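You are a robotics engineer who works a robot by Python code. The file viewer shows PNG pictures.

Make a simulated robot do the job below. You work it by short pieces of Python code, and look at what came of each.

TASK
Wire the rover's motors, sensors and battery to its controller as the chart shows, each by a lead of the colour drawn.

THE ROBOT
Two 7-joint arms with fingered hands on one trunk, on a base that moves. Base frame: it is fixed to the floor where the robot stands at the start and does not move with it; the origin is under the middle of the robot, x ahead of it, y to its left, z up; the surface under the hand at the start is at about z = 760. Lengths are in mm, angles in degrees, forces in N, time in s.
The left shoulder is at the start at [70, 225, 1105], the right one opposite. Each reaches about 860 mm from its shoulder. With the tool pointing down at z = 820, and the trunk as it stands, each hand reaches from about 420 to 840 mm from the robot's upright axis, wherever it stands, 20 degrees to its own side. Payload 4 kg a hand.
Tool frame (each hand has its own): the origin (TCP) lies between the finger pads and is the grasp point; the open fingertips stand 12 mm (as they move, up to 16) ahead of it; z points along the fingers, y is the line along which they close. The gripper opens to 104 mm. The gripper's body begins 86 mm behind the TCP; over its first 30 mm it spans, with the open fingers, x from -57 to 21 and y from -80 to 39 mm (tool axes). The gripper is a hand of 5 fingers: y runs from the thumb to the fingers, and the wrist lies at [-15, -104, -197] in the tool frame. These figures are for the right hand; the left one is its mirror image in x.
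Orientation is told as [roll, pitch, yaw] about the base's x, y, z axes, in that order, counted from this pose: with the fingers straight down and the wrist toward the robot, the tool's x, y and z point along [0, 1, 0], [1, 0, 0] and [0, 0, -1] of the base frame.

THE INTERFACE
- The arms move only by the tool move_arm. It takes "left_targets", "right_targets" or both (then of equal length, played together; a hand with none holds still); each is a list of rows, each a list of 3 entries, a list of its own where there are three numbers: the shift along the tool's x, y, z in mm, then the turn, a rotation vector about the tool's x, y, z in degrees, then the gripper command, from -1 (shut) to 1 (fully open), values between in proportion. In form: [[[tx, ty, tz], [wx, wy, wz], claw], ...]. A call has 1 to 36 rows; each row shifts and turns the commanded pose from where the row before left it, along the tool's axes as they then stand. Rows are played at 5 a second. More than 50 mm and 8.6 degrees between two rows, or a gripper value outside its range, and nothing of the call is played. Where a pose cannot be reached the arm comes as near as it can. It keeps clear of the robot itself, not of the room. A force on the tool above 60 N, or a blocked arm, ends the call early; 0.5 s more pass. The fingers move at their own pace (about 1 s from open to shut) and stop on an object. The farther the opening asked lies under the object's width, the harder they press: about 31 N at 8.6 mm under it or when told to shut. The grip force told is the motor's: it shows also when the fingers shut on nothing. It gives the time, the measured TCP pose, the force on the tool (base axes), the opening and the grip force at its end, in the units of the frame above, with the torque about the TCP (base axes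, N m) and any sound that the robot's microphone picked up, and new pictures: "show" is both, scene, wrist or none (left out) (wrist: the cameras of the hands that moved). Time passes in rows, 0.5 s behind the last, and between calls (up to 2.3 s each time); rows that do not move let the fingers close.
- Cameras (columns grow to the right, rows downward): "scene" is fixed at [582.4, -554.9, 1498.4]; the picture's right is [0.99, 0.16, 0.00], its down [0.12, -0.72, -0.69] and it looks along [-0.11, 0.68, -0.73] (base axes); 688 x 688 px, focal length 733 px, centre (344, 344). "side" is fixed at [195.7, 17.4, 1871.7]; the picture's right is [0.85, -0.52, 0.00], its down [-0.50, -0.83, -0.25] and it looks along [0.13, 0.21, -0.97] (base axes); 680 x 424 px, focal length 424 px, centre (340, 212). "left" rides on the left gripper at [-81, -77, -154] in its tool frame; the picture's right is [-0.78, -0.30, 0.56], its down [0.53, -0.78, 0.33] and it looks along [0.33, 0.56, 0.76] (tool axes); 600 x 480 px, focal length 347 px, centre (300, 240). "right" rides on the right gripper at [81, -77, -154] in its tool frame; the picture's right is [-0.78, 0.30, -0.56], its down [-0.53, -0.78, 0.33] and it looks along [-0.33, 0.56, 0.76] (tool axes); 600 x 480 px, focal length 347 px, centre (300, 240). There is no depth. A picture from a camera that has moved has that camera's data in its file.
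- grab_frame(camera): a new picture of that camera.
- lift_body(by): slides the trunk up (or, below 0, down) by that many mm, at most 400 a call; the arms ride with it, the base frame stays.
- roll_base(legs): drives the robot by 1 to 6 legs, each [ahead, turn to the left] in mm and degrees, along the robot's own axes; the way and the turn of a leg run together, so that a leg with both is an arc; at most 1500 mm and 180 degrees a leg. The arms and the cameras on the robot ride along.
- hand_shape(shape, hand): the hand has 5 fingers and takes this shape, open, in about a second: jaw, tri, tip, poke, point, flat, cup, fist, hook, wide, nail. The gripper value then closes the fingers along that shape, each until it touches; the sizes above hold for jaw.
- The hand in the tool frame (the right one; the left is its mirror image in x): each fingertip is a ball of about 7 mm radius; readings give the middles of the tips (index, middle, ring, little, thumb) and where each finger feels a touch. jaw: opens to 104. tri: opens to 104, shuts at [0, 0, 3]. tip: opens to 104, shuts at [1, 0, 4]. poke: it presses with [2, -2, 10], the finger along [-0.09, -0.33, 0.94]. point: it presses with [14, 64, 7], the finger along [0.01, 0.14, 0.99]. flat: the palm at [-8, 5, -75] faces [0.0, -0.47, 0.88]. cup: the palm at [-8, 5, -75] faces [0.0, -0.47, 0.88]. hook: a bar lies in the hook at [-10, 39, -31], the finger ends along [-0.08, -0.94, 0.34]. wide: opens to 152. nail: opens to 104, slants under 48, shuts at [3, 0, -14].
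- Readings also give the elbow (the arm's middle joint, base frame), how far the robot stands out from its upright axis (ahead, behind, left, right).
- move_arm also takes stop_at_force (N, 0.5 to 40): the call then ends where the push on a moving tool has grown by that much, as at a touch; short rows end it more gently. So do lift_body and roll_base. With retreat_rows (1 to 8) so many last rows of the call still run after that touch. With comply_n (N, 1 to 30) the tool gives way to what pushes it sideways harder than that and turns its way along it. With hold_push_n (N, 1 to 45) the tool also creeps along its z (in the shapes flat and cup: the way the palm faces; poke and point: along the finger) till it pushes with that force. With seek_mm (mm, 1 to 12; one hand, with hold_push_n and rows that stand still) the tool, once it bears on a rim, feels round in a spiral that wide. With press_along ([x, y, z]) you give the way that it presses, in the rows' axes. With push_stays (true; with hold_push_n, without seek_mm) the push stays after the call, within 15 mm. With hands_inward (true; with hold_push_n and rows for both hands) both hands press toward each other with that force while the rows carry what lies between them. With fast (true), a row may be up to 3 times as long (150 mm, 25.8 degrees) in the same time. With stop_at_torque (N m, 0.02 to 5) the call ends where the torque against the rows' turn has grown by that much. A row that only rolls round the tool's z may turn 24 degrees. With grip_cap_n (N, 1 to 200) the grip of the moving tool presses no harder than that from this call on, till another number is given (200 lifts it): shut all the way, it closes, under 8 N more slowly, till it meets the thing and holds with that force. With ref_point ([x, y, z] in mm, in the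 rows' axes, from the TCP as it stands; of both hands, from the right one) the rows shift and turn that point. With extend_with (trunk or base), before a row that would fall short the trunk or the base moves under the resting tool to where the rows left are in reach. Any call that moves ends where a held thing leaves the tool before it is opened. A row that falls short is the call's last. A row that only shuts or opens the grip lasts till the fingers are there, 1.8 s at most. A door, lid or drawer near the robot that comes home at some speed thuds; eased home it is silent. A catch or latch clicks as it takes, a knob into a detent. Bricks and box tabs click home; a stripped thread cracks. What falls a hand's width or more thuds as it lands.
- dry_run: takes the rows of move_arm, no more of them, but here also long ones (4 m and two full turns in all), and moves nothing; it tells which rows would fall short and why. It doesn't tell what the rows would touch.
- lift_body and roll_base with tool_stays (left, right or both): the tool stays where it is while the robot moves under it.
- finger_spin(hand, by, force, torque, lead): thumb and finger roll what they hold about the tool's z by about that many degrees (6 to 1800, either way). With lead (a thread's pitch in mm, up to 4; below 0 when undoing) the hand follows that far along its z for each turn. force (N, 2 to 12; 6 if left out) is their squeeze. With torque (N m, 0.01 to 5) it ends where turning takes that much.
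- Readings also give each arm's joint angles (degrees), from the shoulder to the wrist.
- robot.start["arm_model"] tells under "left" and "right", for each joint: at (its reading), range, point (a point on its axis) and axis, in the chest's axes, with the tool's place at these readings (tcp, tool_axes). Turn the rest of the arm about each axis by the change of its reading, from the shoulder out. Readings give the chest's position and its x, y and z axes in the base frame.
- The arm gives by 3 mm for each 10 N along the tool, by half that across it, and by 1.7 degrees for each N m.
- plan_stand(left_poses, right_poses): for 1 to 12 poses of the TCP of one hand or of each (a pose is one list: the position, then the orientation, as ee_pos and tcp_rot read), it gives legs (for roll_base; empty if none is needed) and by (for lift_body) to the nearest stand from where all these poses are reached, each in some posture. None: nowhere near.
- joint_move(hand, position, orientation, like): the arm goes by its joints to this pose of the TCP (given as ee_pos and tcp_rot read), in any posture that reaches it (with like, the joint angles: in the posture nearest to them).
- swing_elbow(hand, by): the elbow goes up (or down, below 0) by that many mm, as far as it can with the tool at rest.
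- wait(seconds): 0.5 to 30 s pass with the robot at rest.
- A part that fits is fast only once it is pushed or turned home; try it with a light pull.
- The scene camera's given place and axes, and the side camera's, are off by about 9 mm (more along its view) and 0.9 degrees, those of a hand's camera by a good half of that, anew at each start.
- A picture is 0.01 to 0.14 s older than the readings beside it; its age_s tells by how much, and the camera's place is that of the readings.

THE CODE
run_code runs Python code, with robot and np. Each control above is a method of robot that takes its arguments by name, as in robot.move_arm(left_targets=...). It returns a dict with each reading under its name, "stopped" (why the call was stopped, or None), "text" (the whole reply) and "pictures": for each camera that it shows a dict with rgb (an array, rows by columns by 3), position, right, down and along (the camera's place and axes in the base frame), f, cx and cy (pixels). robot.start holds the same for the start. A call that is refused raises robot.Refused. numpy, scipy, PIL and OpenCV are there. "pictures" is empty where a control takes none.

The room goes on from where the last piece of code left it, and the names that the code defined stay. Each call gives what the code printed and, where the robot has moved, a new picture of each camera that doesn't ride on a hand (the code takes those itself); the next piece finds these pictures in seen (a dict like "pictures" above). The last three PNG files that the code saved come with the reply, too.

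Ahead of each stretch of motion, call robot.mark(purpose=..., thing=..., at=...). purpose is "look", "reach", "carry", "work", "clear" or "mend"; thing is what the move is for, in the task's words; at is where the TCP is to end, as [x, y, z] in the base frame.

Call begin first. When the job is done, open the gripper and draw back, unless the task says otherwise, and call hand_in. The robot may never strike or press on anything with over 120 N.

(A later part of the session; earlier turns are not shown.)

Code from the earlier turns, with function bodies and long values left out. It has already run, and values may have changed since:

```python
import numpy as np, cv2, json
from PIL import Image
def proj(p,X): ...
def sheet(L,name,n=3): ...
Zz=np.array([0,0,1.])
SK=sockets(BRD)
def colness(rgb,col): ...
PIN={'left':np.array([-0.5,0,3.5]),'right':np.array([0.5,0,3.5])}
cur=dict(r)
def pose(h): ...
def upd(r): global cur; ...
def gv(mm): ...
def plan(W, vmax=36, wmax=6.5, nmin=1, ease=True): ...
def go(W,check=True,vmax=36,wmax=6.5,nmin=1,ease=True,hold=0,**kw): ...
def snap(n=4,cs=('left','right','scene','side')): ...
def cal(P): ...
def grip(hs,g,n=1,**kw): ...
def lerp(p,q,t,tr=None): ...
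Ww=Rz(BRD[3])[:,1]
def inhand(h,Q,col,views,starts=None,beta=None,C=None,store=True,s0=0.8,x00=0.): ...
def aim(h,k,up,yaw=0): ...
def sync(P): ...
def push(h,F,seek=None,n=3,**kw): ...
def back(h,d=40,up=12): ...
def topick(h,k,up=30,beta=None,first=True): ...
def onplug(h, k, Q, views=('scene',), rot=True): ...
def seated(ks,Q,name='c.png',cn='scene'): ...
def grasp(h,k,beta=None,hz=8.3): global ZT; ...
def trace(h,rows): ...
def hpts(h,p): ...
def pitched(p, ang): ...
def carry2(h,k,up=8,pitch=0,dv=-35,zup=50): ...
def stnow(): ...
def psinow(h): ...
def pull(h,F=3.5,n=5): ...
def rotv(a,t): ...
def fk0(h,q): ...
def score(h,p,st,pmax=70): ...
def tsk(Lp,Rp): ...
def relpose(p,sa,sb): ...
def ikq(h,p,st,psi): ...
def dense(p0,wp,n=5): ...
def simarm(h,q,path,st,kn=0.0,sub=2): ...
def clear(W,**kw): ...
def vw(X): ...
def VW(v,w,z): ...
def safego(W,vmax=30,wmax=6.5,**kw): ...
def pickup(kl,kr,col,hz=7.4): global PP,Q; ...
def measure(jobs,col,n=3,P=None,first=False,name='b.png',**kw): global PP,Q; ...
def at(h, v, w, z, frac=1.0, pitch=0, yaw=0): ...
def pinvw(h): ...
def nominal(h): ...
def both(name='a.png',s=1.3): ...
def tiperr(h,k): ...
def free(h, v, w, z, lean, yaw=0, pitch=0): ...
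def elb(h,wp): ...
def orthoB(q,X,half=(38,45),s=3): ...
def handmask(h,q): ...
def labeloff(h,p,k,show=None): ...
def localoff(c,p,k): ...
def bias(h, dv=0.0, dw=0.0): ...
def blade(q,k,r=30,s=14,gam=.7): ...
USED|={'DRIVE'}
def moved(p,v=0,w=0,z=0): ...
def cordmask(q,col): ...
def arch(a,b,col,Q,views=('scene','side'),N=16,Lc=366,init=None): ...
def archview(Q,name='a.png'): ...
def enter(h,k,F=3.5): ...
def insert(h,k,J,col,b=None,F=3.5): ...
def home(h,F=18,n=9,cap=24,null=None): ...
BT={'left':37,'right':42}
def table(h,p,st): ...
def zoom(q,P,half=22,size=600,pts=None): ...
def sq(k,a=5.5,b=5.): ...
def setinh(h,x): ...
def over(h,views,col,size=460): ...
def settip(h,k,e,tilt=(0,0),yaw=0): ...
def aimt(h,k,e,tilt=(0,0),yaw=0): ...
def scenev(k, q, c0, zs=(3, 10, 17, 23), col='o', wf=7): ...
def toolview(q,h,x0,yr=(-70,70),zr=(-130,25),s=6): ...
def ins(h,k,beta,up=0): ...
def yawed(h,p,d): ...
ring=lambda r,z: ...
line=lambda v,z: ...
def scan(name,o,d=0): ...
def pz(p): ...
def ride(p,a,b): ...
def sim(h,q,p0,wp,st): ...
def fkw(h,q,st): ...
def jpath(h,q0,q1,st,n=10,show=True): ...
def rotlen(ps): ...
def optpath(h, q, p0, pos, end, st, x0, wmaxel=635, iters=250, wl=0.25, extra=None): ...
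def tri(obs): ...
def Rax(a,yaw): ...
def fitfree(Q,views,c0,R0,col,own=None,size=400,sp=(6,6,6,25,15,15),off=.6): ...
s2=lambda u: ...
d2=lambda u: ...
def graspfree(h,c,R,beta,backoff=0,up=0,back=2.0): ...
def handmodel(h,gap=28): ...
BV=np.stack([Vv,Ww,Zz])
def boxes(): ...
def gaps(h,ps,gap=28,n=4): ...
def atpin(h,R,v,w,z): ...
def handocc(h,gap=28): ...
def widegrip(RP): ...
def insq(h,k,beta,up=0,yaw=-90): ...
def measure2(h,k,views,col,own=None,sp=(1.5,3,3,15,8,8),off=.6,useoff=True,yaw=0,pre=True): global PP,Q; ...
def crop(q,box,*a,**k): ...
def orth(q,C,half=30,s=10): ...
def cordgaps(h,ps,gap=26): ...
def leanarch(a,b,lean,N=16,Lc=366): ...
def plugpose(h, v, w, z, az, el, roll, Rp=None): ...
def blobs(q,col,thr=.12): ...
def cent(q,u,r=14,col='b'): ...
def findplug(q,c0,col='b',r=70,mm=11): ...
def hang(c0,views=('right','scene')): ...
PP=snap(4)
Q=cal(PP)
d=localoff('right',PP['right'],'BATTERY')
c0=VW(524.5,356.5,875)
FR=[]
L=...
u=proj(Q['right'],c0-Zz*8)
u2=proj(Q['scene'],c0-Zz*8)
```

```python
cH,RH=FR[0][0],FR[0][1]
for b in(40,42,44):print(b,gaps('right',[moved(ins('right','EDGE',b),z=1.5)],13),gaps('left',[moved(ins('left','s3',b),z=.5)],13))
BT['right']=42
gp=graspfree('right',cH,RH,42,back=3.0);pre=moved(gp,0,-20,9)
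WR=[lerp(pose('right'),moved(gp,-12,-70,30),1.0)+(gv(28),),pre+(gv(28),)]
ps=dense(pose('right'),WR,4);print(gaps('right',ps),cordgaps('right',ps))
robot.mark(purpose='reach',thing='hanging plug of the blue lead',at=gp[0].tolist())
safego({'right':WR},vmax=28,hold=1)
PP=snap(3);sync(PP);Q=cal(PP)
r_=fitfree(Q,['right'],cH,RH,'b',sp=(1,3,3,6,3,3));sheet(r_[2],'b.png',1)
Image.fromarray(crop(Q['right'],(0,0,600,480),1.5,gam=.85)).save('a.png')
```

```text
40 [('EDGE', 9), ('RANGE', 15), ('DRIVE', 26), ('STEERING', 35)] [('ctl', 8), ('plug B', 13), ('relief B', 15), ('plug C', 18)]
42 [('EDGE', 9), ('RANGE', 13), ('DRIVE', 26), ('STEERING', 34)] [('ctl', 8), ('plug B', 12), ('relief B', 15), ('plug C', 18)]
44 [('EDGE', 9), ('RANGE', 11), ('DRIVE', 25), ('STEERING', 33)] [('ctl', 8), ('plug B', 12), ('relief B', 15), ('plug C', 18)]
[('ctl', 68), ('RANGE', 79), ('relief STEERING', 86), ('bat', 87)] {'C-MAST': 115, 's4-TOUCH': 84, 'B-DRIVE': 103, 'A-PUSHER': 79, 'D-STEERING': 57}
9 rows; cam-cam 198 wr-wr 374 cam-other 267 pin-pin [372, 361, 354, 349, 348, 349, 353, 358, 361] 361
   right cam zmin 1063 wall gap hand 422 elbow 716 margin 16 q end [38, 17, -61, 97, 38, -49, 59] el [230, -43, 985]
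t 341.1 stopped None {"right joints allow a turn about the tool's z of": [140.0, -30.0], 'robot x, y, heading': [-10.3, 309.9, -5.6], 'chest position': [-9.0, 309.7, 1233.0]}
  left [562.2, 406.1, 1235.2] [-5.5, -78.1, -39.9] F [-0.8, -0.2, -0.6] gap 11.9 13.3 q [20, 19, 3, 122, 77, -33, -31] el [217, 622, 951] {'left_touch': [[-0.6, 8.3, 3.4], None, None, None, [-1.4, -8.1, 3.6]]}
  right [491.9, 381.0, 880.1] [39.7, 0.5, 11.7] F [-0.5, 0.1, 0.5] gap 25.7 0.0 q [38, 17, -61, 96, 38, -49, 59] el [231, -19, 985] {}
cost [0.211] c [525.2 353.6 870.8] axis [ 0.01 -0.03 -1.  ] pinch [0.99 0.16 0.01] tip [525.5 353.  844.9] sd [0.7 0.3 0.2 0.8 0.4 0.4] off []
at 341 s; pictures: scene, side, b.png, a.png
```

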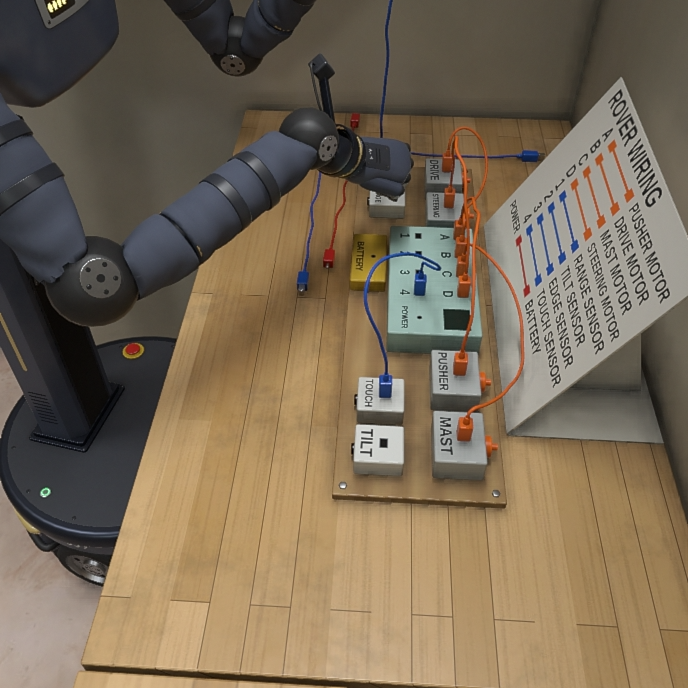

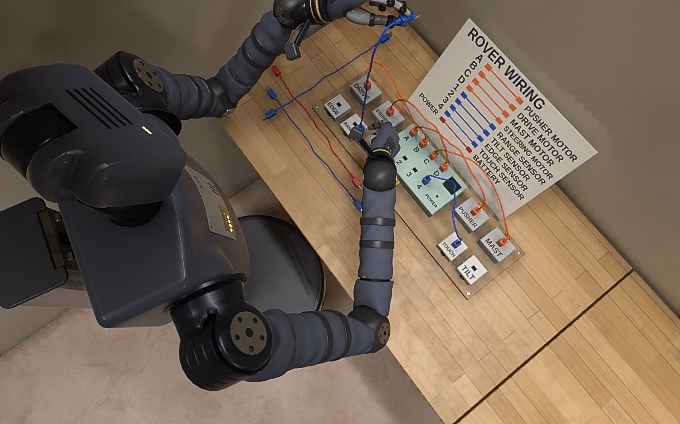

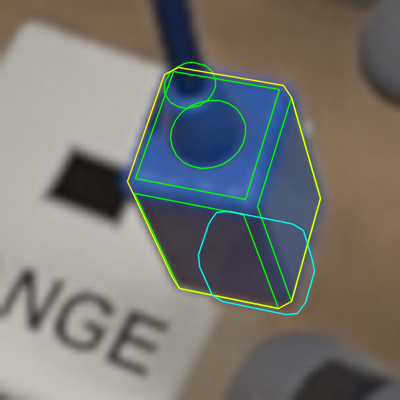

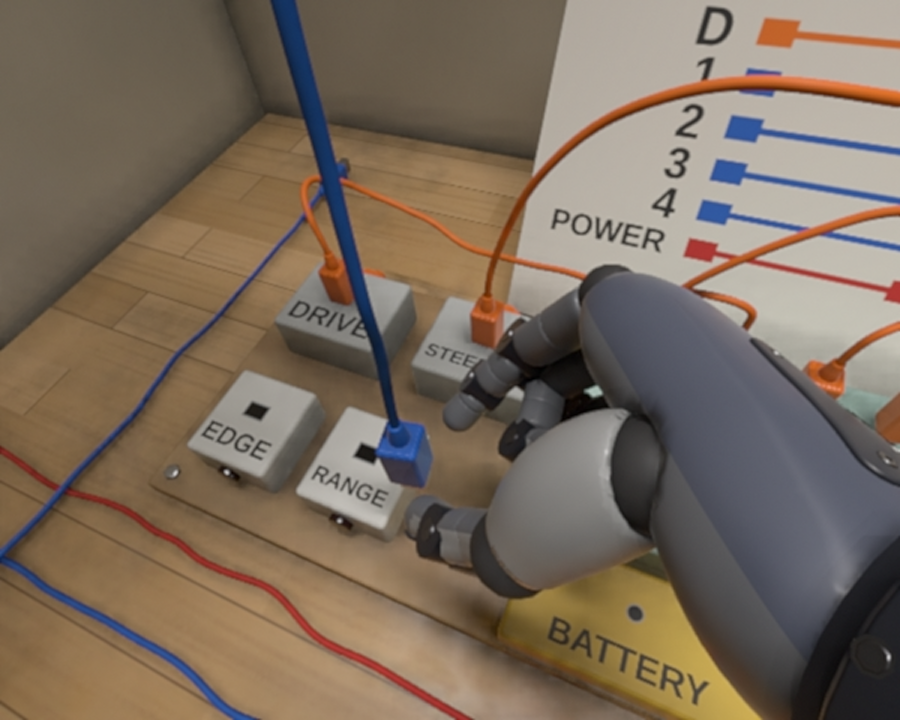

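```python
PP=snap(3);sync(PP);Q=cal(PP)
r_=fitfree(Q,['right'],cH,RH,'b',sp=(.7,3,3,6,3,3));cH,RH=r_[0],r_[1]
gp=graspfree('right',cH,RH,42,back=2.5)
go({'right':[gp]},vmax=7,hold=1)
PP=snap(2,('right',));sync(PP);Q=cal(PP);r_=fitfree(Q,['right'],cH,RH,'b',sp=(.7,3,3,6,3,3));L=r_[2]
P,R=pose('right');ft=np.array(cur['right_fingertips']);mid=(ft[0]+ft[4])/2;e=r_[1].T@(r_[0]-(P+R@PIN['right']));print('centre from pinch, plug axes',e.round(1),mid,PIN['right'])
sheet(L,'b.png',1)
```

```text
cost [0.233] c [525.3 353.7 870.4] axis [ 0.01 -0.03 -1.  ] pinch [0.99 0.16 0.01] tip [525.6 352.9 844.4] sd [0.6 0.2 0.2 0.8 0.4 0.4] off []
t 342.3 stopped None {"right joints allow a turn about the tool's z of": [90.0, -20.0], 'robot x, y, heading': [-10.3, 309.9, -5.6], 'chest position': [-8.9, 309.9, 1233.0]}
  left [562.2, 406.2, 1235.1] [-5.5, -78.1, -39.9] F [1.0, -0.5, 0.3] gap 11.9 13.3 q [20, 19, 3, 122, 77, -33, -31] el [217, 622, 951] {'left_touch': [[-0.8, 8.3, 4.5], None, None, None, [-1.3, -7.9, 2.6]]}
  right [489.7, 397.4, 875.2] [40.1, -0.2, 14.2] F [0.1, -0.1, 1.0] gap 25.7 0.0 q [38, 15, -62, 93, 39, -46, 56] el [234, -10, 984] {}
cost [0.229] c [525.3 354.4 871.2] axis [ 0.02 -0.03 -1.  ] pinch [0.99 0.16 0.01] tip [525.8 353.6 845.3] sd [0.5 0.2 0.1 0.7 0.3 0.3] off []
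centre from pinch, plug axes [ 3.1  0.7 -1.1] [ 0.05 -1.1   3.45] [0.5 0.  3.5]
at 342 s; pictures: scene, side, b.png
```

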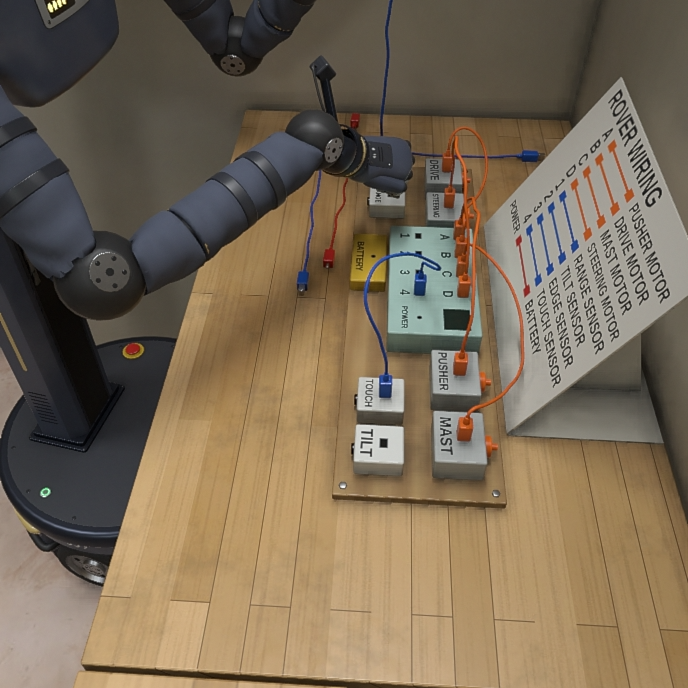

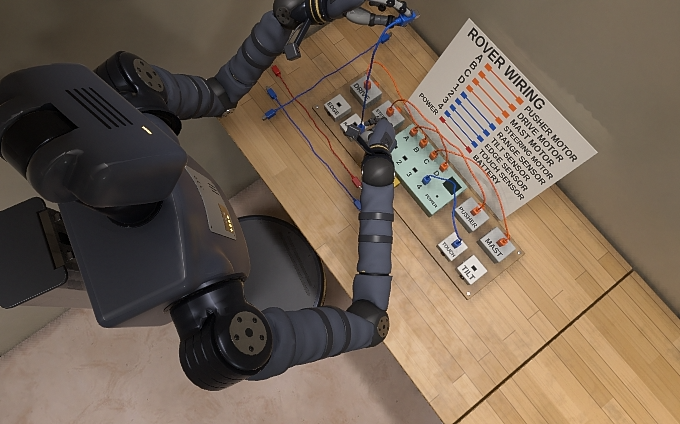

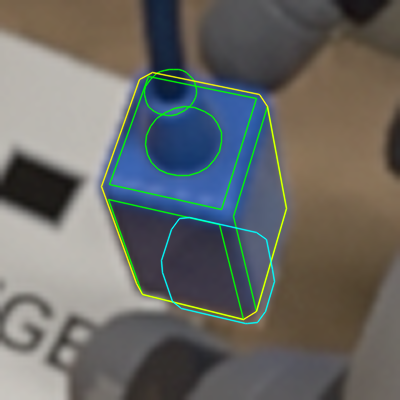

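```python
grip(['right'],-1.0,grip_cap_n=13)
PP=snap(3);sync(PP);Q=cal(PP)
sheet(inhand('right',Q,'b',['right'],beta=42)+inhand('left',Q,'b',['left'],beta=40),'b.png',2)
OFF={'left':np.zeros(3),'right':np.zeros(3)}
WL=[at('left',575,315,1170,.22),at('left',555,255,1060,.6),at('left',552,208,950,.92),at('left',572,196,878,1),aim('left','s3',8)]
WR=[at('right',495,300,890),at('right',450,205,905),at('right',420,130,920),at('right',414,112,925),at('right',412,108,926)]
ps=dense(pose('left'),WL,4);print(gaps('left',ps,13),cordgaps('left',ps,13));ps=dense(pose('right'),WR,4);print(gaps('right',ps,13),cordgaps('right',ps,13))
print(clear({'left':WL,'right':WR},vmax=28))
```

```text
t 343.6 stopped None {"right joints allow a turn about the tool's z of": [90.0, -20.0], 'robot x, y, heading': [-10.3, 309.9, -5.6], 'chest position': [-9.0, 309.8, 1233.0]}
  left [562.2, 406.1, 1235.1] [-5.5, -78.1, -39.9] F [0.3, 0.4, -0.7] gap 11.9 13.1 q [20, 19, 3, 122, 77, -33, -31] el [217, 622, 951] {'left_mean force': [-0.07, -0.2, -0.19], 'left_touch': [[-1.4, 8.1, 4.2], None, None, None, [-0.5, -7.9, 3.5]]}
  right [489.5, 397.4, 875.1] [40.1, -0.1, 14.2] F [0.2, -0.4, -0.2] gap 11.0 12.7 q [38, 15, -62, 93, 39, -46, 56] el [234, -10, 984] {'right_mean force': [0.05, -0.2, 0.0], 'right_touch': [[0.9, 6.4, 4.5], None, None, None, [-0.4, -9.2, 2.9]]}
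right ['right'] cost 0.224 [0.5, -0.7, -0.5, -2.4, 1.0, 2.1, 0.5] sd [0.6, 0.3, 0.2, 1.0, 1.0, 1.4, 0.2] tip [489.9, 401.0, 845.7]
left ['left'] cost 0.362 [-0.1, 0.3, 0.7, 0.2, 3.3, -1.4, 0.7] sd [0.6, 0.3, 0.2, 1.3, 0.6, 1.1, 0.2] tip [590.9, 402.9, 1228.3]
[('relief B', 18), ('plug B', 20), ('relief C', 25), ('plug C', 27)] {'C-MAST': 29, 's4-TOUCH': 37, 'B-DRIVE': 22, 'A-PUSHER': 17, 'D-STEERING': 22}
[('ctl', 65), ('RANGE', 76), ('bat', 83), ('relief A', 92)] {'C-MAST': 119, 's4-TOUCH': 70, 'B-DRIVE': 107, 'A-PUSHER': 85, 'D-STEERING': 65}
18 rows; cam-cam 173 wr-wr 348 cam-other 204 pin-pin [353, 301, 256, 217, 184, 163, 157, 174, 205] 212
   left cam zmin 1023 wall gap hand 162 elbow 78 margin 9 q end [9, -13, -6, 94, 14, -55, 26] el [188, 431, 919]
   right cam zmin 1058 wall gap hand 416 elbow 711 margin 18 q end [22, 64, -46, 126, 56, -37, 60] el [63, -223, 1090]
True
at 344 s; pictures: scene, side, b.png
```

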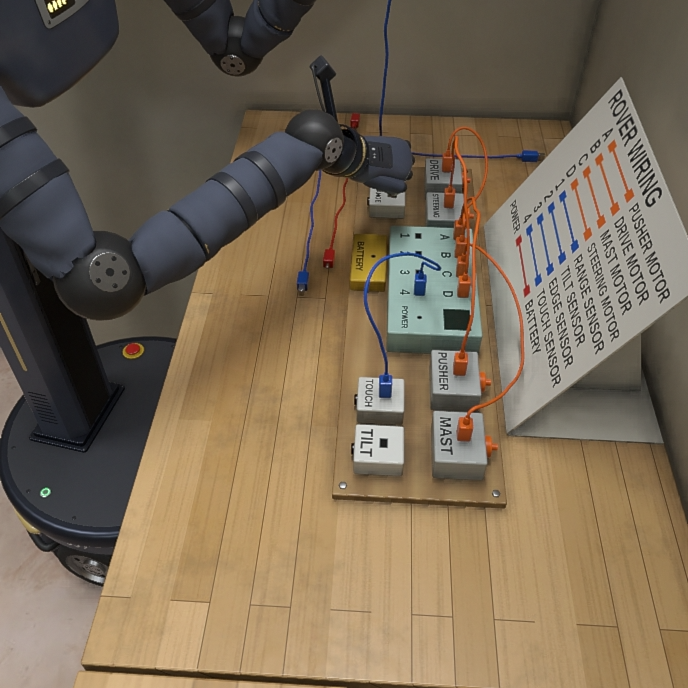

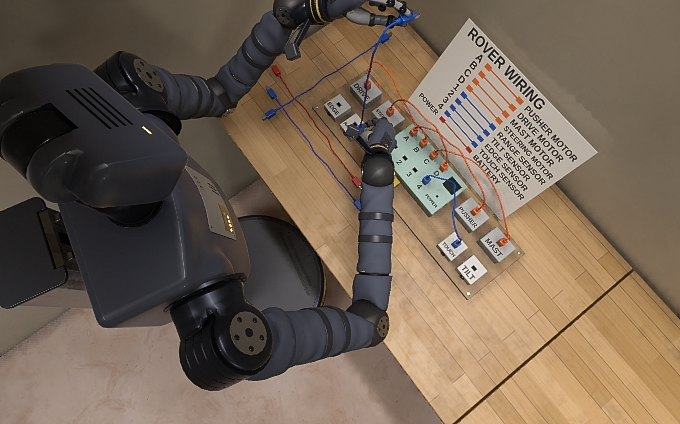

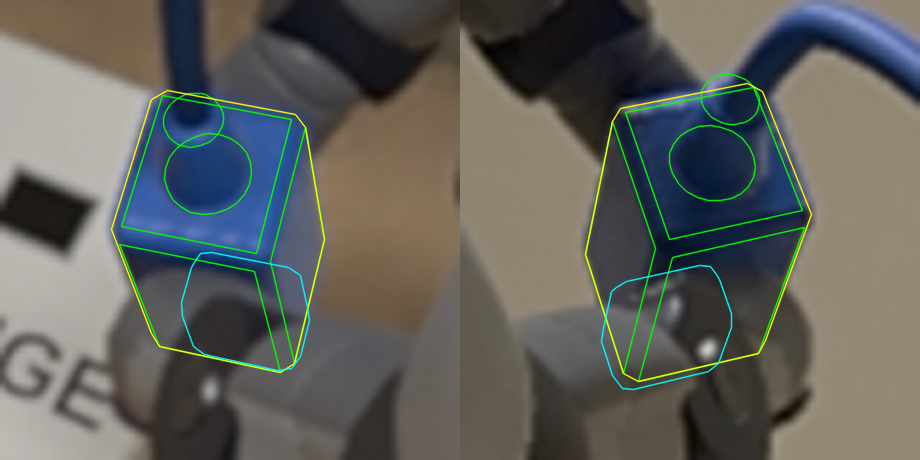

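```python
robot.mark(purpose='carry',thing='blue lead plug to socket 3',at=WL[-1][0].tolist())
go({'left':WL,'right':WR},check=False,vmax=26,hold=2)
print(vw(np.array(cur['left_elbow'])))
J={'left':('s3',['left','right','scene'])}
measure(J,'b')
Image.fromarray(np.hstack([PP['left']['rgb'],PP['right']['rgb']]).astype(np.uint8)).save('a.png')
```

```text
t 348.2 stopped None {"left joints allow a turn about the tool's z of": [40.0, -50.0], "right joints allow a turn about the tool's z of": [130.0, -10.0], 'robot x, y, heading': [-10.3, 309.9, -5.6], 'chest position': [-9.0, 309.9, 1231.9]}
  left [565.9, 249.9, 849.7] [-43.4, -1.2, 5.7] F [0.7, -0.9, 0.4] gap 11.2 12.8 q [18, 12, -32, 95, 16, -48, 60] el [202, 572, 927] {'left_mean force': [0.23, 0.12, -0.48], 'left_touch': [[-0.8, 7.4, 4.4], None, None, None, [-0.7, -7.8, 2.7]]}
  right [400.9, 143.2, 924.8] [41.4, 1.9, 3.0] F [-0.2, 0.3, 0.7] gap 10.2 12.6 q [23, 64, -47, 126, 56, -36, 60] el [85, -217, 1091] {'right_mean force': [-0.94, 0.18, -0.18], 'right_touch': [[1.1, 7.1, 3.4], None, None, None, [-0.3, -9.1, 2.4]]}
[255, 551, 927]
left sees ['POWER'] offset [-0.53  0.85 -0.2 ] res 0.19
right sees ['POWER', 'RANGE', 'EDGE'] offset [0.41 0.29 0.01] res 0.59
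left ['left', 'right', 'scene'] cost 0.357 [0.0, 0.3, 0.9, 2.6, 3.6, -0.1, 0.7, 0.4, -0.6, 0.6, 0.2] sd [0.3, 0.2, 0.1, 0.9, 0.5, 0.6, 0.1] tip [566.3, 247.4, 819.3]
left s3 tip v,w,z [-0.98 -0.88  7.56] tilt v,w [1.1 0.1] yaw -2.2
at 348 s; pictures: scene, side, b.png, a.png
```

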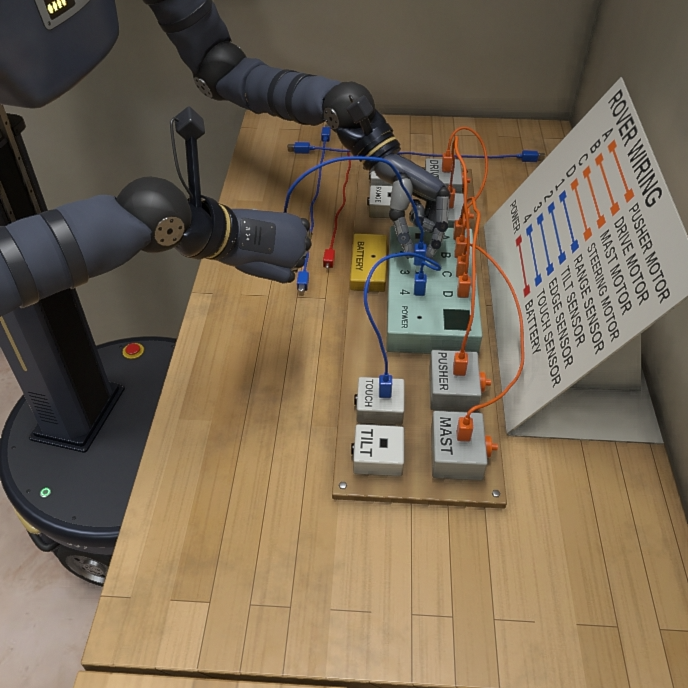

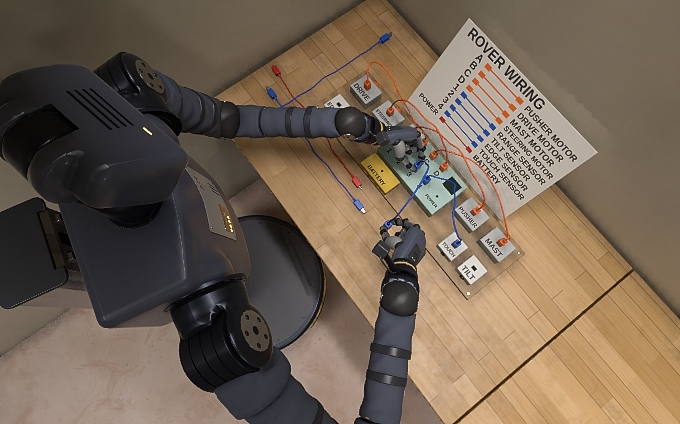

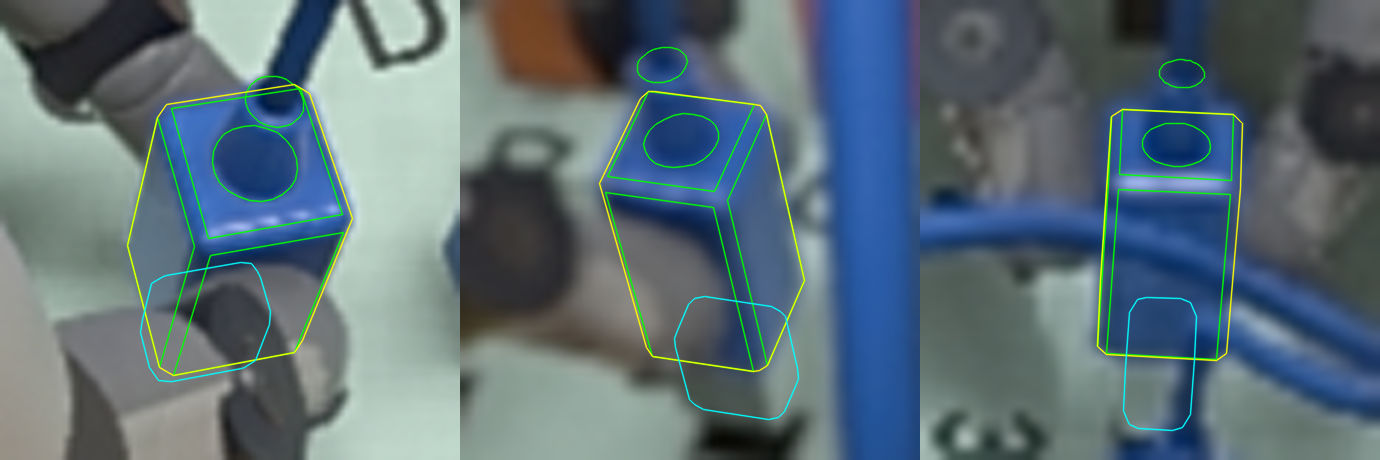

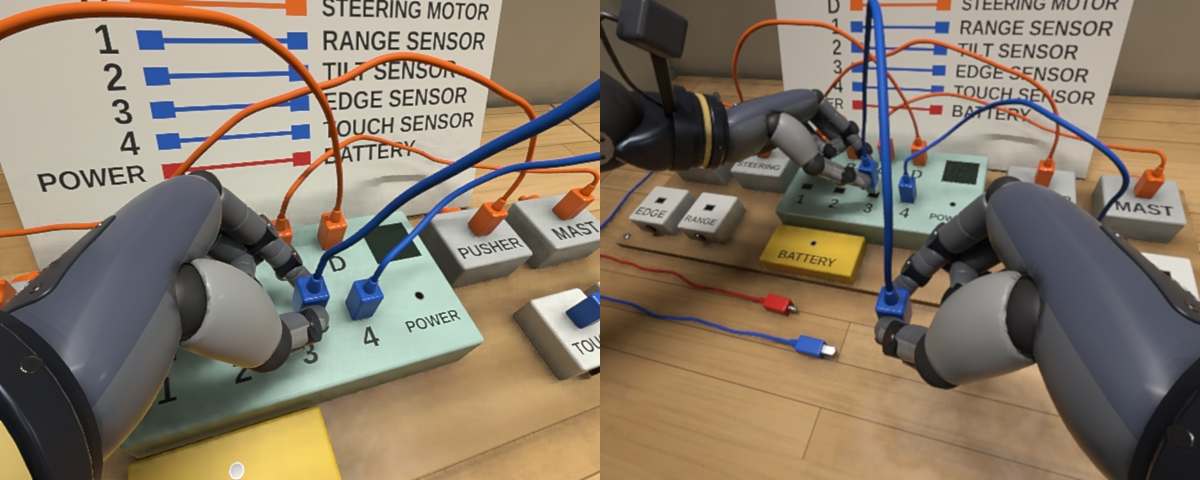

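```python
go({'left':[aim('left','s3',2.2)]},vmax=4,wmax=2,hold=1,check=False)
J={'left':('s3',['left','right'])}
measure(J,'b')
Image.fromarray(np.hstack([blade(Q['right'],'s3',r=20,s=16),blade(Q['scene'],'s3',r=20,s=16)])).save('a.png');print(BV@Q['right']['position'])
```

```text
t 349.4 stopped None {"left joints allow a turn about the tool's z of": [340.0, -60.0], 'robot x, y, heading': [-10.3, 309.9, -5.6], 'chest position': [-9.0, 309.9, 1232.2]}
  left [567.5, 251.9, 845.0] [-43.3, -0.3, 7.7] F [-0.9, -0.1, 0.0] gap 11.2 13.6 q [19, 13, -35, 94, 14, -48, 66] el [206, 579, 932] {'left_touch': [[-0.5, 7.8, 4.5], None, None, None, [-1.5, -8.3, 3.3]]}
  right [400.9, 143.3, 924.8] [41.4, 1.9, 3.0] F [0.2, 0.1, 0.1] gap 10.2 13.3 q [23, 64, -47, 126, 56, -36, 60] el [85, -217, 1091] {'right_touch': [[1.3, 7.2, 3.9], None, None, None, [0.3, -9.2, 3.0]]}
left sees ['POWER'] offset [-1.42  0.59 -0.27] res 0.33
right sees ['POWER', 'BATTERY', 'RANGE', 'EDGE'] offset [0.59 0.3  0.06] res 0.55
left ['left', 'right'] cost 0.335 [-0.9, -0.1, 0.6, 2.8, 3.7, 0.4, 0.7, -0.2, -0.7] sd [0.4, 0.2, 0.1, 0.9, 0.5, 0.9, 0.2] tip [567.7, 248.7, 814.0]
left s3 tip v,w,z [0.53 0.29 2.34] tilt v,w [0.6 0.3] yaw -0.4
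[ 339.62724268   67.85517756 1100.01835615]
at 349 s; pictures: scene, side, b.png, a.png
```

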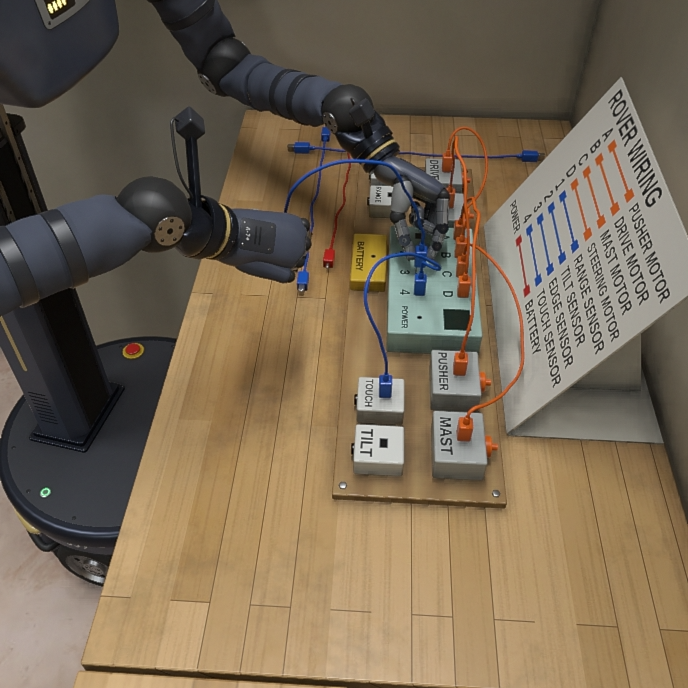

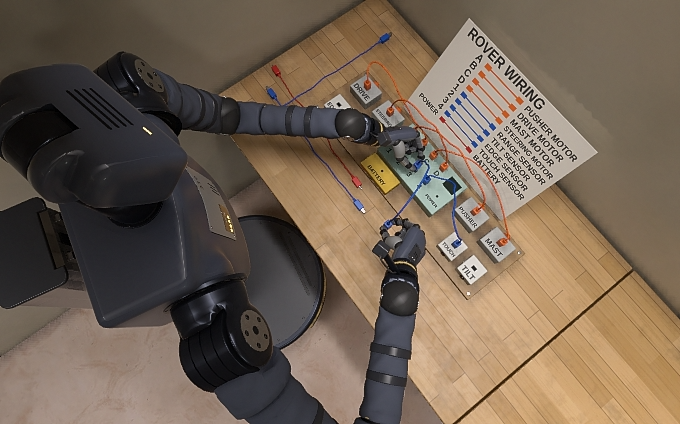

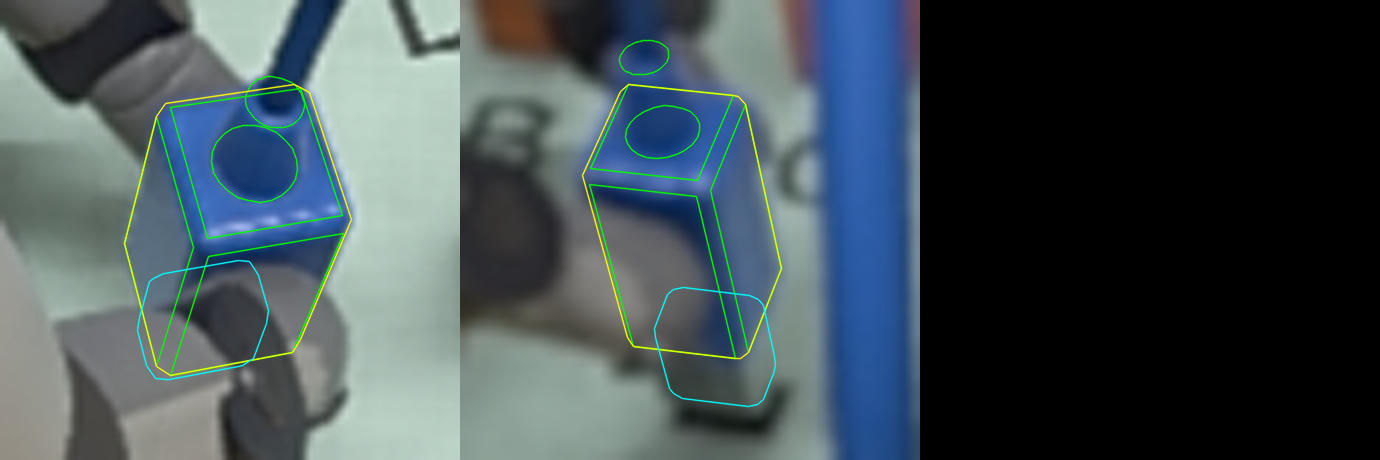

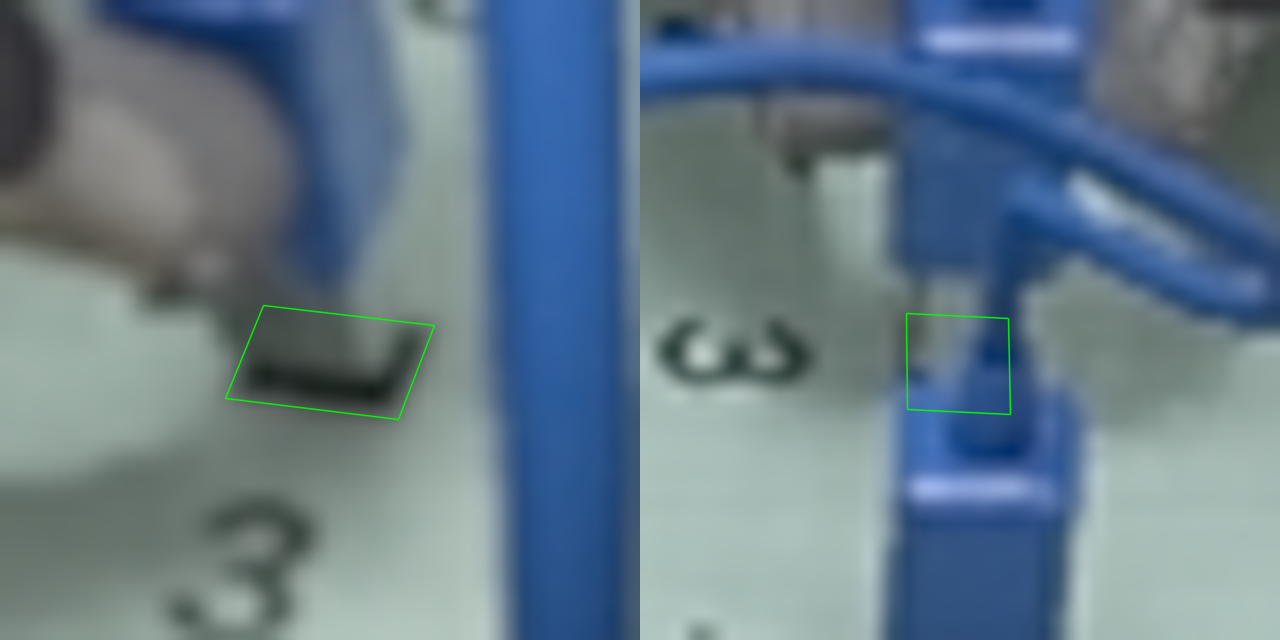

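```python
def seat(h,k,e,tilt=(0,0),yaw=0,F=17):
    settip(h,k,e,tilt,yaw);robot.mark(purpose='work',thing='lead plug into socket '+k.replace('s','',1) if k[0]=='s' else 'lead plug into socket '+k,at=(pose(h)[0]-Zz*14).tolist())
    sync(snap(1,(h,)));settip(h,k,e,tilt,yaw);z0=pose(h)[0][2];enter(h,k,3.0);sync(snap(1,(h,)));dep=z0-pose(h)[0][2]-e[2];print('entered',round(dep,1))
    if dep<2.2: print('ON THE RIM');return False
    hd=home(h,F,n=10,cap=24)
    if not(hd and 'snap' in hd):
        f=cur[h+'_ft_force'];hd=home(h,F+2.5,n=7,cap=26,null=[f[0],f[1]])
    if hd and 'snap' in hd: pull(h,2.2,6);USED.add(k);return True
    print('NO SNAP');return False
ok=seat('left','s3',(0.2,0.0,2.3));print(ok)
PP=snap(2);sync(PP);Q=cal(PP)
Image.fromarray(np.hstack([blade(Q['right'],'s3',r=20,s=16),blade(Q['scene'],'s3',r=20,s=16)])).save('a.png')
```

```text
t 351.4 stopped stopped in row 6 (left hand): the force on the tool changed by as much as was asked; the commanded pose now lies on the row's line, as far along as the tool got {"left joints allow a turn about the tool's z of": [340.0, -60.0], 'robot x, y, heading': [-10.3, 309.9, -5.6], 'chest position': [-9.2, 310.0, 1232.2], 'stopped in row 6 (left hand)': "the force on the tool changed by as much as was asked; the commanded pose now lies on the row's line, as far along as the tool got"}
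  left [566.9, 252.3, 837.4] [-43.3, -0.2, 8.2] F [0.8, -0.7, 1.1] gap 11.6 13.0 q [18, 13, -34, 94, 13, -47, 66] el [203, 576, 928] {'left_touch': [[-0.5, 7.7, 4.3], None, None, None, [-0.1, -7.8, 3.0]]}
  right [400.6, 143.1, 924.7] [41.4, 1.9, 3.0] F [-0.5, -0.1, -0.2] gap 10.2 12.9 q [23, 64, -47, 126, 56, -36, 60] el [85, -217, 1091] {'right_touch': [[1.9, 6.6, 3.2], None, None, None, [-0.1, -8.6, 3.2]]}
entered 2.4
left home: heard snap F [-1.8, 1.6, 17.1] grip 24.4 sank 10.0 z 827.7 None rot [-44.3, -0.9, 8.2]
left pull: force [-1.6, -1.9, -6.9] [-0.53, -0.25, 0.21] rose 3.2 None None
True
at 355 s; pictures: scene, side, a.png
```

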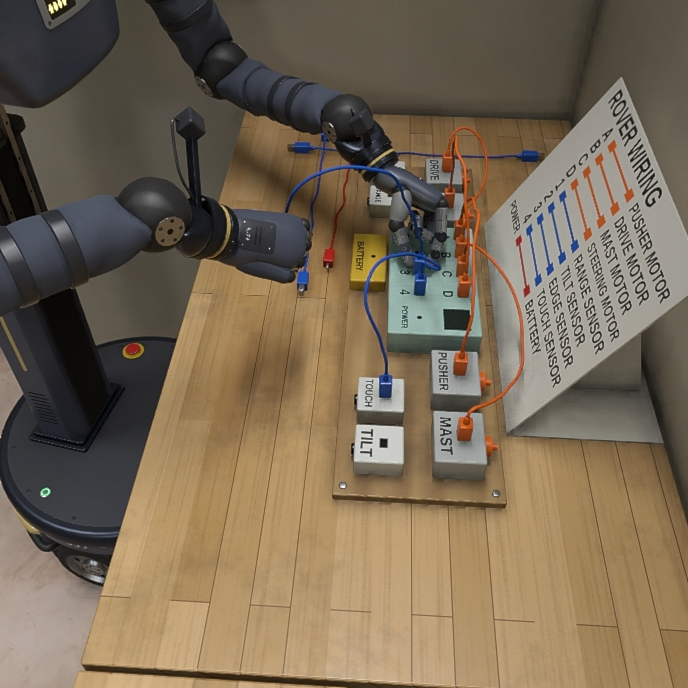

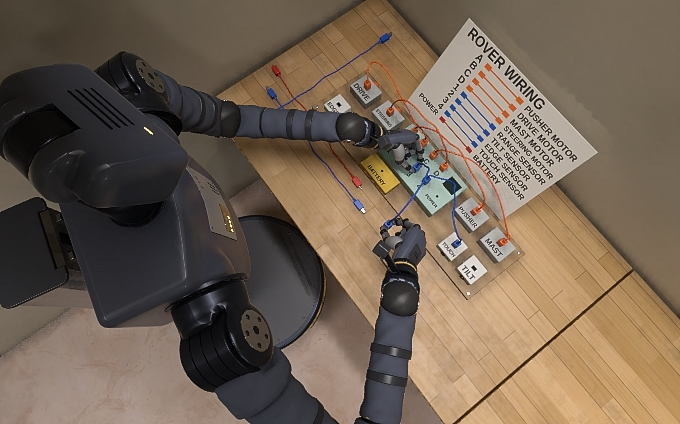

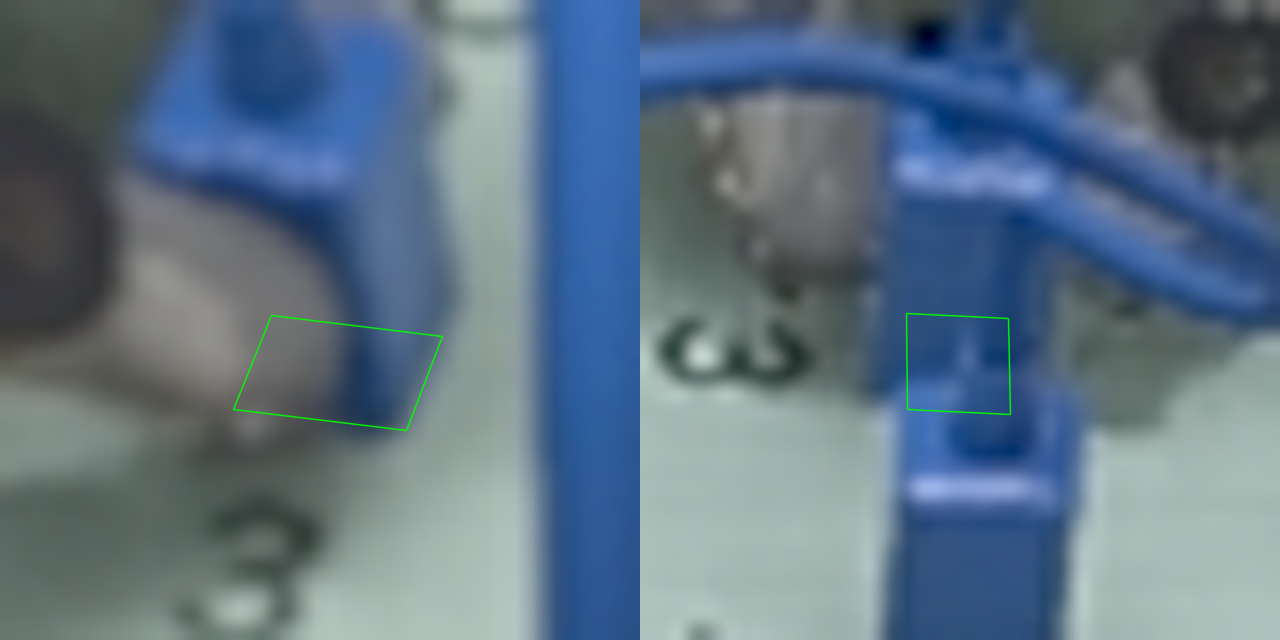

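```python
def camof(h,p):
    P,R=p;P0,R0=pose(h);q=Q[h];T=R@R0.T
    return dict(q,position=P+T@(q['position']-P0),right=T@q['right'],down=T@q['down'],along=T@q['along'])
def sees(h,p,X,others=()):
    q=camof(h,p);u=proj(q,X);m=min(u[0],600-u[0],u[1],480-u[1]) if (X-q['position'])@q['along']>0 else -999
    d=X-q['position'];L=np.linalg.norm(d);d/=L;g=1e9
    for hh,pp in((h,p),)+tuple(others):
        S_=handmodel(hh,20)[:-14 if hh==h else None];Y=pp[0]+S_[:,:3]@pp[1].T-q['position'];t=np.clip(Y@d,0,L);g=min(g,(np.linalg.norm(Y-t[:,None]*d,axis=1)-S_[:,3]).min())
    return round(m),round(g),round(L)
pl=pose('left');eR=aim('right','EDGE',2)
ret=[moved(pl,-3,16,22),free('left',562,232,868,40,2,4),free('left',545,300,905,30,2,14)]
o=simarm('left',cur['left_joint angles'],dense(pl,ret,3),stnow(),sub=1);qr=o[-1][0]
res_=[]
for v,w,z in((560,600,900),(600,600,900),(620,570,920),(560,570,930)):
  for lean in(15,0,-15):
    for yaw in(-20,-40,-60):
      for pit in(-20,0,20):
        p=free('left',v,w,z,lean,yaw,pit);X=hpts('left',p)
        if X['wr']@Ww>665: continue
        s=sees('left',p,SK['EDGE']+Zz*3,(('right',eR),))
        if s[0]<25 or s[1]<5: continue
        e=sim('left',qr,ret[-1],[free('left',545,440,940,-15,0,25),p],stnow());res_.append((e[0],e[1],(v,w,z),lean,yaw,pit,s,round(X['wr']@Ww)))
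res_.sort(key=lambda r:-r[0])
for r_ in res_[:14]:print(r_)
```

```text
(-51, 14, (620, 570, 920), -15, -20, -20, (56, 10, 288), 571)
(-62, 14, (620, 570, 920), 0, -20, -20, (97, 9, 313), 620)
(-74, 13, (560, 570, 930), -15, -20, -20, (135, 6, 301), 571)
(-76, 14, (600, 600, 900), -15, -20, -20, (54, 10, 270), 601)
(-85, 14, (620, 570, 920), -15, -40, -20, (98, 11, 300), 609)
(-85, 13, (560, 570, 930), 0, -20, -20, (162, 9, 322), 620)
(-86, 14, (600, 600, 900), 0, -20, -20, (87, 11, 298), 650)
(-86, 14, (620, 570, 920), 0, -40, -20, (131, 11, 324), 649)
(-96, 13, (560, 600, 900), -15, -20, -20, (114, 6, 275), 601)
(-104, 13, (560, 600, 900), 0, -20, -20, (134, 10, 299), 650)
(-105, 14, (620, 570, 920), 0, -20, 0, (37, 9, 287), 620)
(-107, 14, (600, 600, 900), -15, -40, -20, (116, 11, 290), 639)
(-107, 14, (620, 570, 920), -15, -60, -20, (141, 13, 316), 642)
(-107, 12, (560, 570, 930), -15, -40, -20, (176, 6, 318), 609)
at 355 s; pictures: none, as the robot has not moved
```

```python
wait=free('left',620,570,920,-15,-20,-20)
def ex(path):
    g1=gaps('left',path[::2],26,1)[0][1];g2=min(cordgaps('left',path[::2]).values());return max(20-g1,0)*2+max(15-g2,0)*2
print(psinow('left'),qr.round())
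for x0 in([10,10,40,-45,5,35],[0,0,30,-50,0,20]):
    wp,xx=optpath('left',qr,ret[-1],[(535,380,930),(555,490,945)],[wait],stnow(),np.array(x0,float),iters=170,extra=ex)
    o=simarm('left',qr,dense(ret[-1],wp,3),stnow(),sub=1);print([vw(x[1]) for x in o[2::3]])
```

```text
24.0 [  9.  27. -31. 122.   3. -60.  65.]
cost 54 [  5.  20.  44. -20.  14.  13.] rot 131 (37, 11) [  30.   28.   -3.   94.   26. -104.  -11.]
[[121, 597, 912], [240, 579, 926], [322, 635, 989]]
cost 55 [-15.  20.  45. -28.   3.  11.] rot 137 (37, 11) [  30.   28.   -3.   94.   26. -104.  -11.]
[[180, 559, 908], [249, 596, 934], [322, 635, 989]]
at 355 s; pictures: none, as the robot has not moved
```

```python
def armgap(W,**kw):
    rows=plan(W,**kw);n=len(next(iter(rows.values())));X={}
    for h in('left','right'):
        T=trace(h,rows[h]) if h in rows else [pose(h)]*n;o=simarm(h,cur[h+'_joint angles'],T,stnow());S_=handmodel(h,26);X[h]=[]
        for p,e in zip(T,o):
            wr=hpts(h,p)['wr'];fa=np.array([np.r_[wr+(e[1]-wr)*t,48] for t in np.linspace(0,1,8)]);X[h].append(np.vstack([np.c_[p[0]+S_[:,:3]@p[1].T,S_[:,3]],fa]))
    return [round((np.linalg.norm(a[:,None,:3]-b[None,:,:3],axis=2)-a[:,None,3]-b[None,:,3]).min()) for a,b in zip(X['left'],X['right'])]
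robot.mark(purpose='clear',thing='blue lead plug in socket 3',at=ret[1][0].tolist())
grip(['left'],gv(26))
r=go({'left':ret[:2]},vmax=16,stop_at_force=2.5)
assert r['stopped'] is None
WL=[ret[2],free('left',535,380,930,5,20,44),free('left',555,490,945,-20,14,13),wait+(gv(24),),wait]
WR=[at('right',410,125,926),at('right',408,165,926),at('right',415,260,924),at('right',480,420,900),aim('right','EDGE',9)]
print(armgap({'left':WL,'right':WR},vmax=28));ps=dense(pose('right'),WR,4);print(gaps('right',ps,13),cordgaps('right',ps,13))
print(clear({'left':WL,'right':WR},vmax=28))
```

```text
t 356.8 stopped None {"left joints allow a turn about the tool's z of": [340.0, -50.0], 'robot x, y, heading': [-10.3, 309.9, -5.6], 'chest position': [-8.6, 310.0, 1232.0]}
  left [566.3, 251.3, 832.5] [-43.3, -0.1, 8.2] F [-0.3, 0.1, -0.1] gap 26.3 0.1 q [18, 12, -34, 93, 13, -46, 66] el [202, 579, 928] {'left_mean force': [-0.71, 0.02, -1.53]}
  right [400.3, 143.1, 925.3] [41.4, 1.9, 3.0] F [0.3, 0.5, -0.8] gap 10.2 12.5 q [23, 64, -47, 126, 56, -36, 60] el [83, -216, 1090] {'right_mean force': [-0.03, 0.02, -0.16], 'right_touch': [[0.8, 6.7, 3.5], None, None, None, [0.6, -8.8, 3.6]]}
t 359.7 stopped None {"left joints allow a turn about the tool's z of": [340.0, -60.0], 'robot x, y, heading': [-10.3, 309.9, -5.6], 'chest position': [-8.8, 310.1, 1232.0]}
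  left [538.1, 286.5, 868.6] [-40.3, -3.9, 7.5] F [-0.5, -0.3, 0.0] gap 26.3 0.0 q [14, 18, -33, 107, 12, -53, 66] el [183, 612, 930] {}
  right [400.2, 143.1, 925.3] [41.4, 1.9, 3.0] F [-0.5, 0.0, 0.7] gap 10.2 13.1 q [23, 64, -47, 126, 56, -36, 60] el [83, -216, 1090] {'right_touch': [[0.1, 7.5, 3.4], None, None, None, [-0.4, -8.8, 2.8]]}
[165, 174, 184, 191, 181, 171, 159, 144, 129, 122, 126, 130, 131, 128, 124, 119, 116, 123, 127, 131, 133, 135, 135, 136, 122, 103, 86, 78, 75]
[('EDGE', 29), ('RANGE', 35), ('DRIVE', 41), ('STEERING', 46)] {'C-MAST': 189, 's4-TOUCH': 73, 'B-DRIVE': 54, 'A-PUSHER': 120, 'D-STEERING': 60}
29 rows; cam-cam 124 wr-wr 320 cam-other 158 pin-pin [207, 227, 240, 253, 266, 272, 264, 241, 192, 151] 149
   left cam zmin 1021 wall gap hand 112 elbow 34 margin 10 q end [30, 28, -3, 95, 26, -104, -10] el [322, 638, 991]
   right cam zmin 1020 wall gap hand 278 elbow 581 margin 14 q end [34, -6, -64, 75, 14, -46, 75] el [245, 92, 968]
True
at 360 s; pictures: scene, side
```

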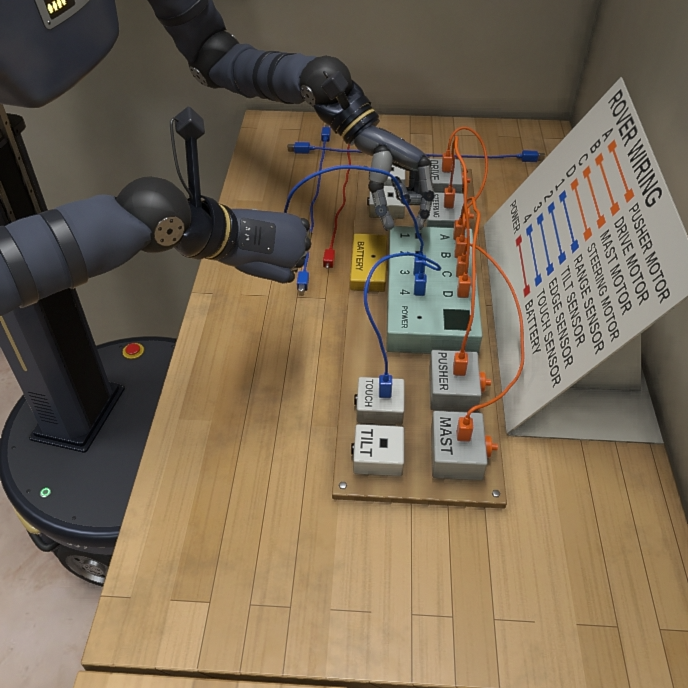

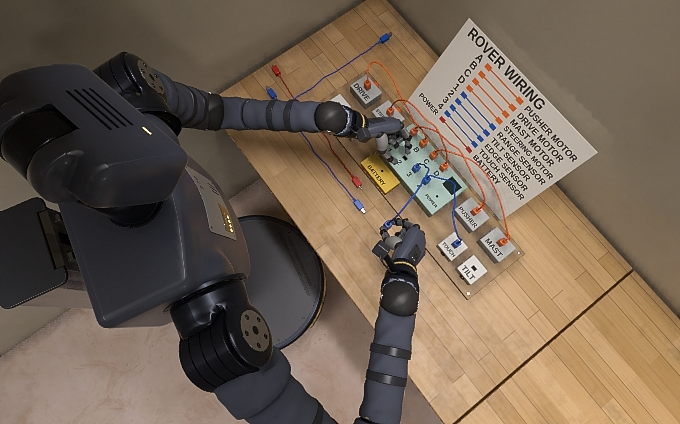

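```python
robot.mark(purpose='carry',thing='blue lead plug to the EDGE sensor socket',at=WR[-1][0].tolist())
WR[3]=at('right',490,425,890)
safego({'left':WL[:4],'right':WR[:4]},vmax=28)
print(vw(np.array(cur['left_elbow'])))
PP=snap(2);sync(PP);Q=cal(PP)
Image.fromarray(np.hstack([PP['left']['rgb'],PP['right']['rgb']]).astype(np.uint8)).save('a.png')
sheet(inhand('right',Q,'b',['right'],beta=42),'b.png',2)
```

```text
25 rows; cam-cam 175 wr-wr 321 cam-other 159 pin-pin [207, 227, 240, 253, 267, 272, 259, 227, 198] 198
   left cam zmin 1022 wall gap hand 112 elbow 35 margin 10 q end [30, 28, -3, 95, 26, -104, -11] el [322, 636, 990]
   right cam zmin 1072 wall gap hand 325 elbow 637 margin 14 q end [31, 4, -63, 99, 14, -60, 78] el [219, 36, 953]
t 365.4 stopped None {"left joints allow a turn about the tool's z of": [100.0, -160.0], "right joints allow a turn about the tool's z of": [30.0, -180.0], 'robot x, y, heading': [-10.3, 309.9, -5.6], 'chest position': [-8.6, 310.5, 1232.2]}
  left [566.6, 624.4, 925.4] [7.8, 18.6, -16.0] F [0.1, -0.4, -0.3] gap 24.2 0.0 q [31, 28, -3, 94, 26, -104, -11] el [264, 663, 992] {}
  right [449.3, 467.5, 892.3] [40.8, 1.9, 3.0] F [-0.3, 0.0, -0.2] gap 10.2 13.1 q [31, 4, -63, 99, 14, -60, 78] el [214, 55, 956] {'right_touch': [[2.0, 7.1, 3.2], None, None, None, [0.2, -9.0, 3.1]]}
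[324, 636, 992]
right ['right'] cost 0.408 [0.1, -0.3, -0.3, -2.4, 0.9, 0.4, 0.5] sd [0.5, 0.3, 0.2, 1.2, 0.9, 1.5, 0.2] tip [446.0, 471.4, 862.7]
at 365 s; pictures: scene, side, a.png, b.png
```

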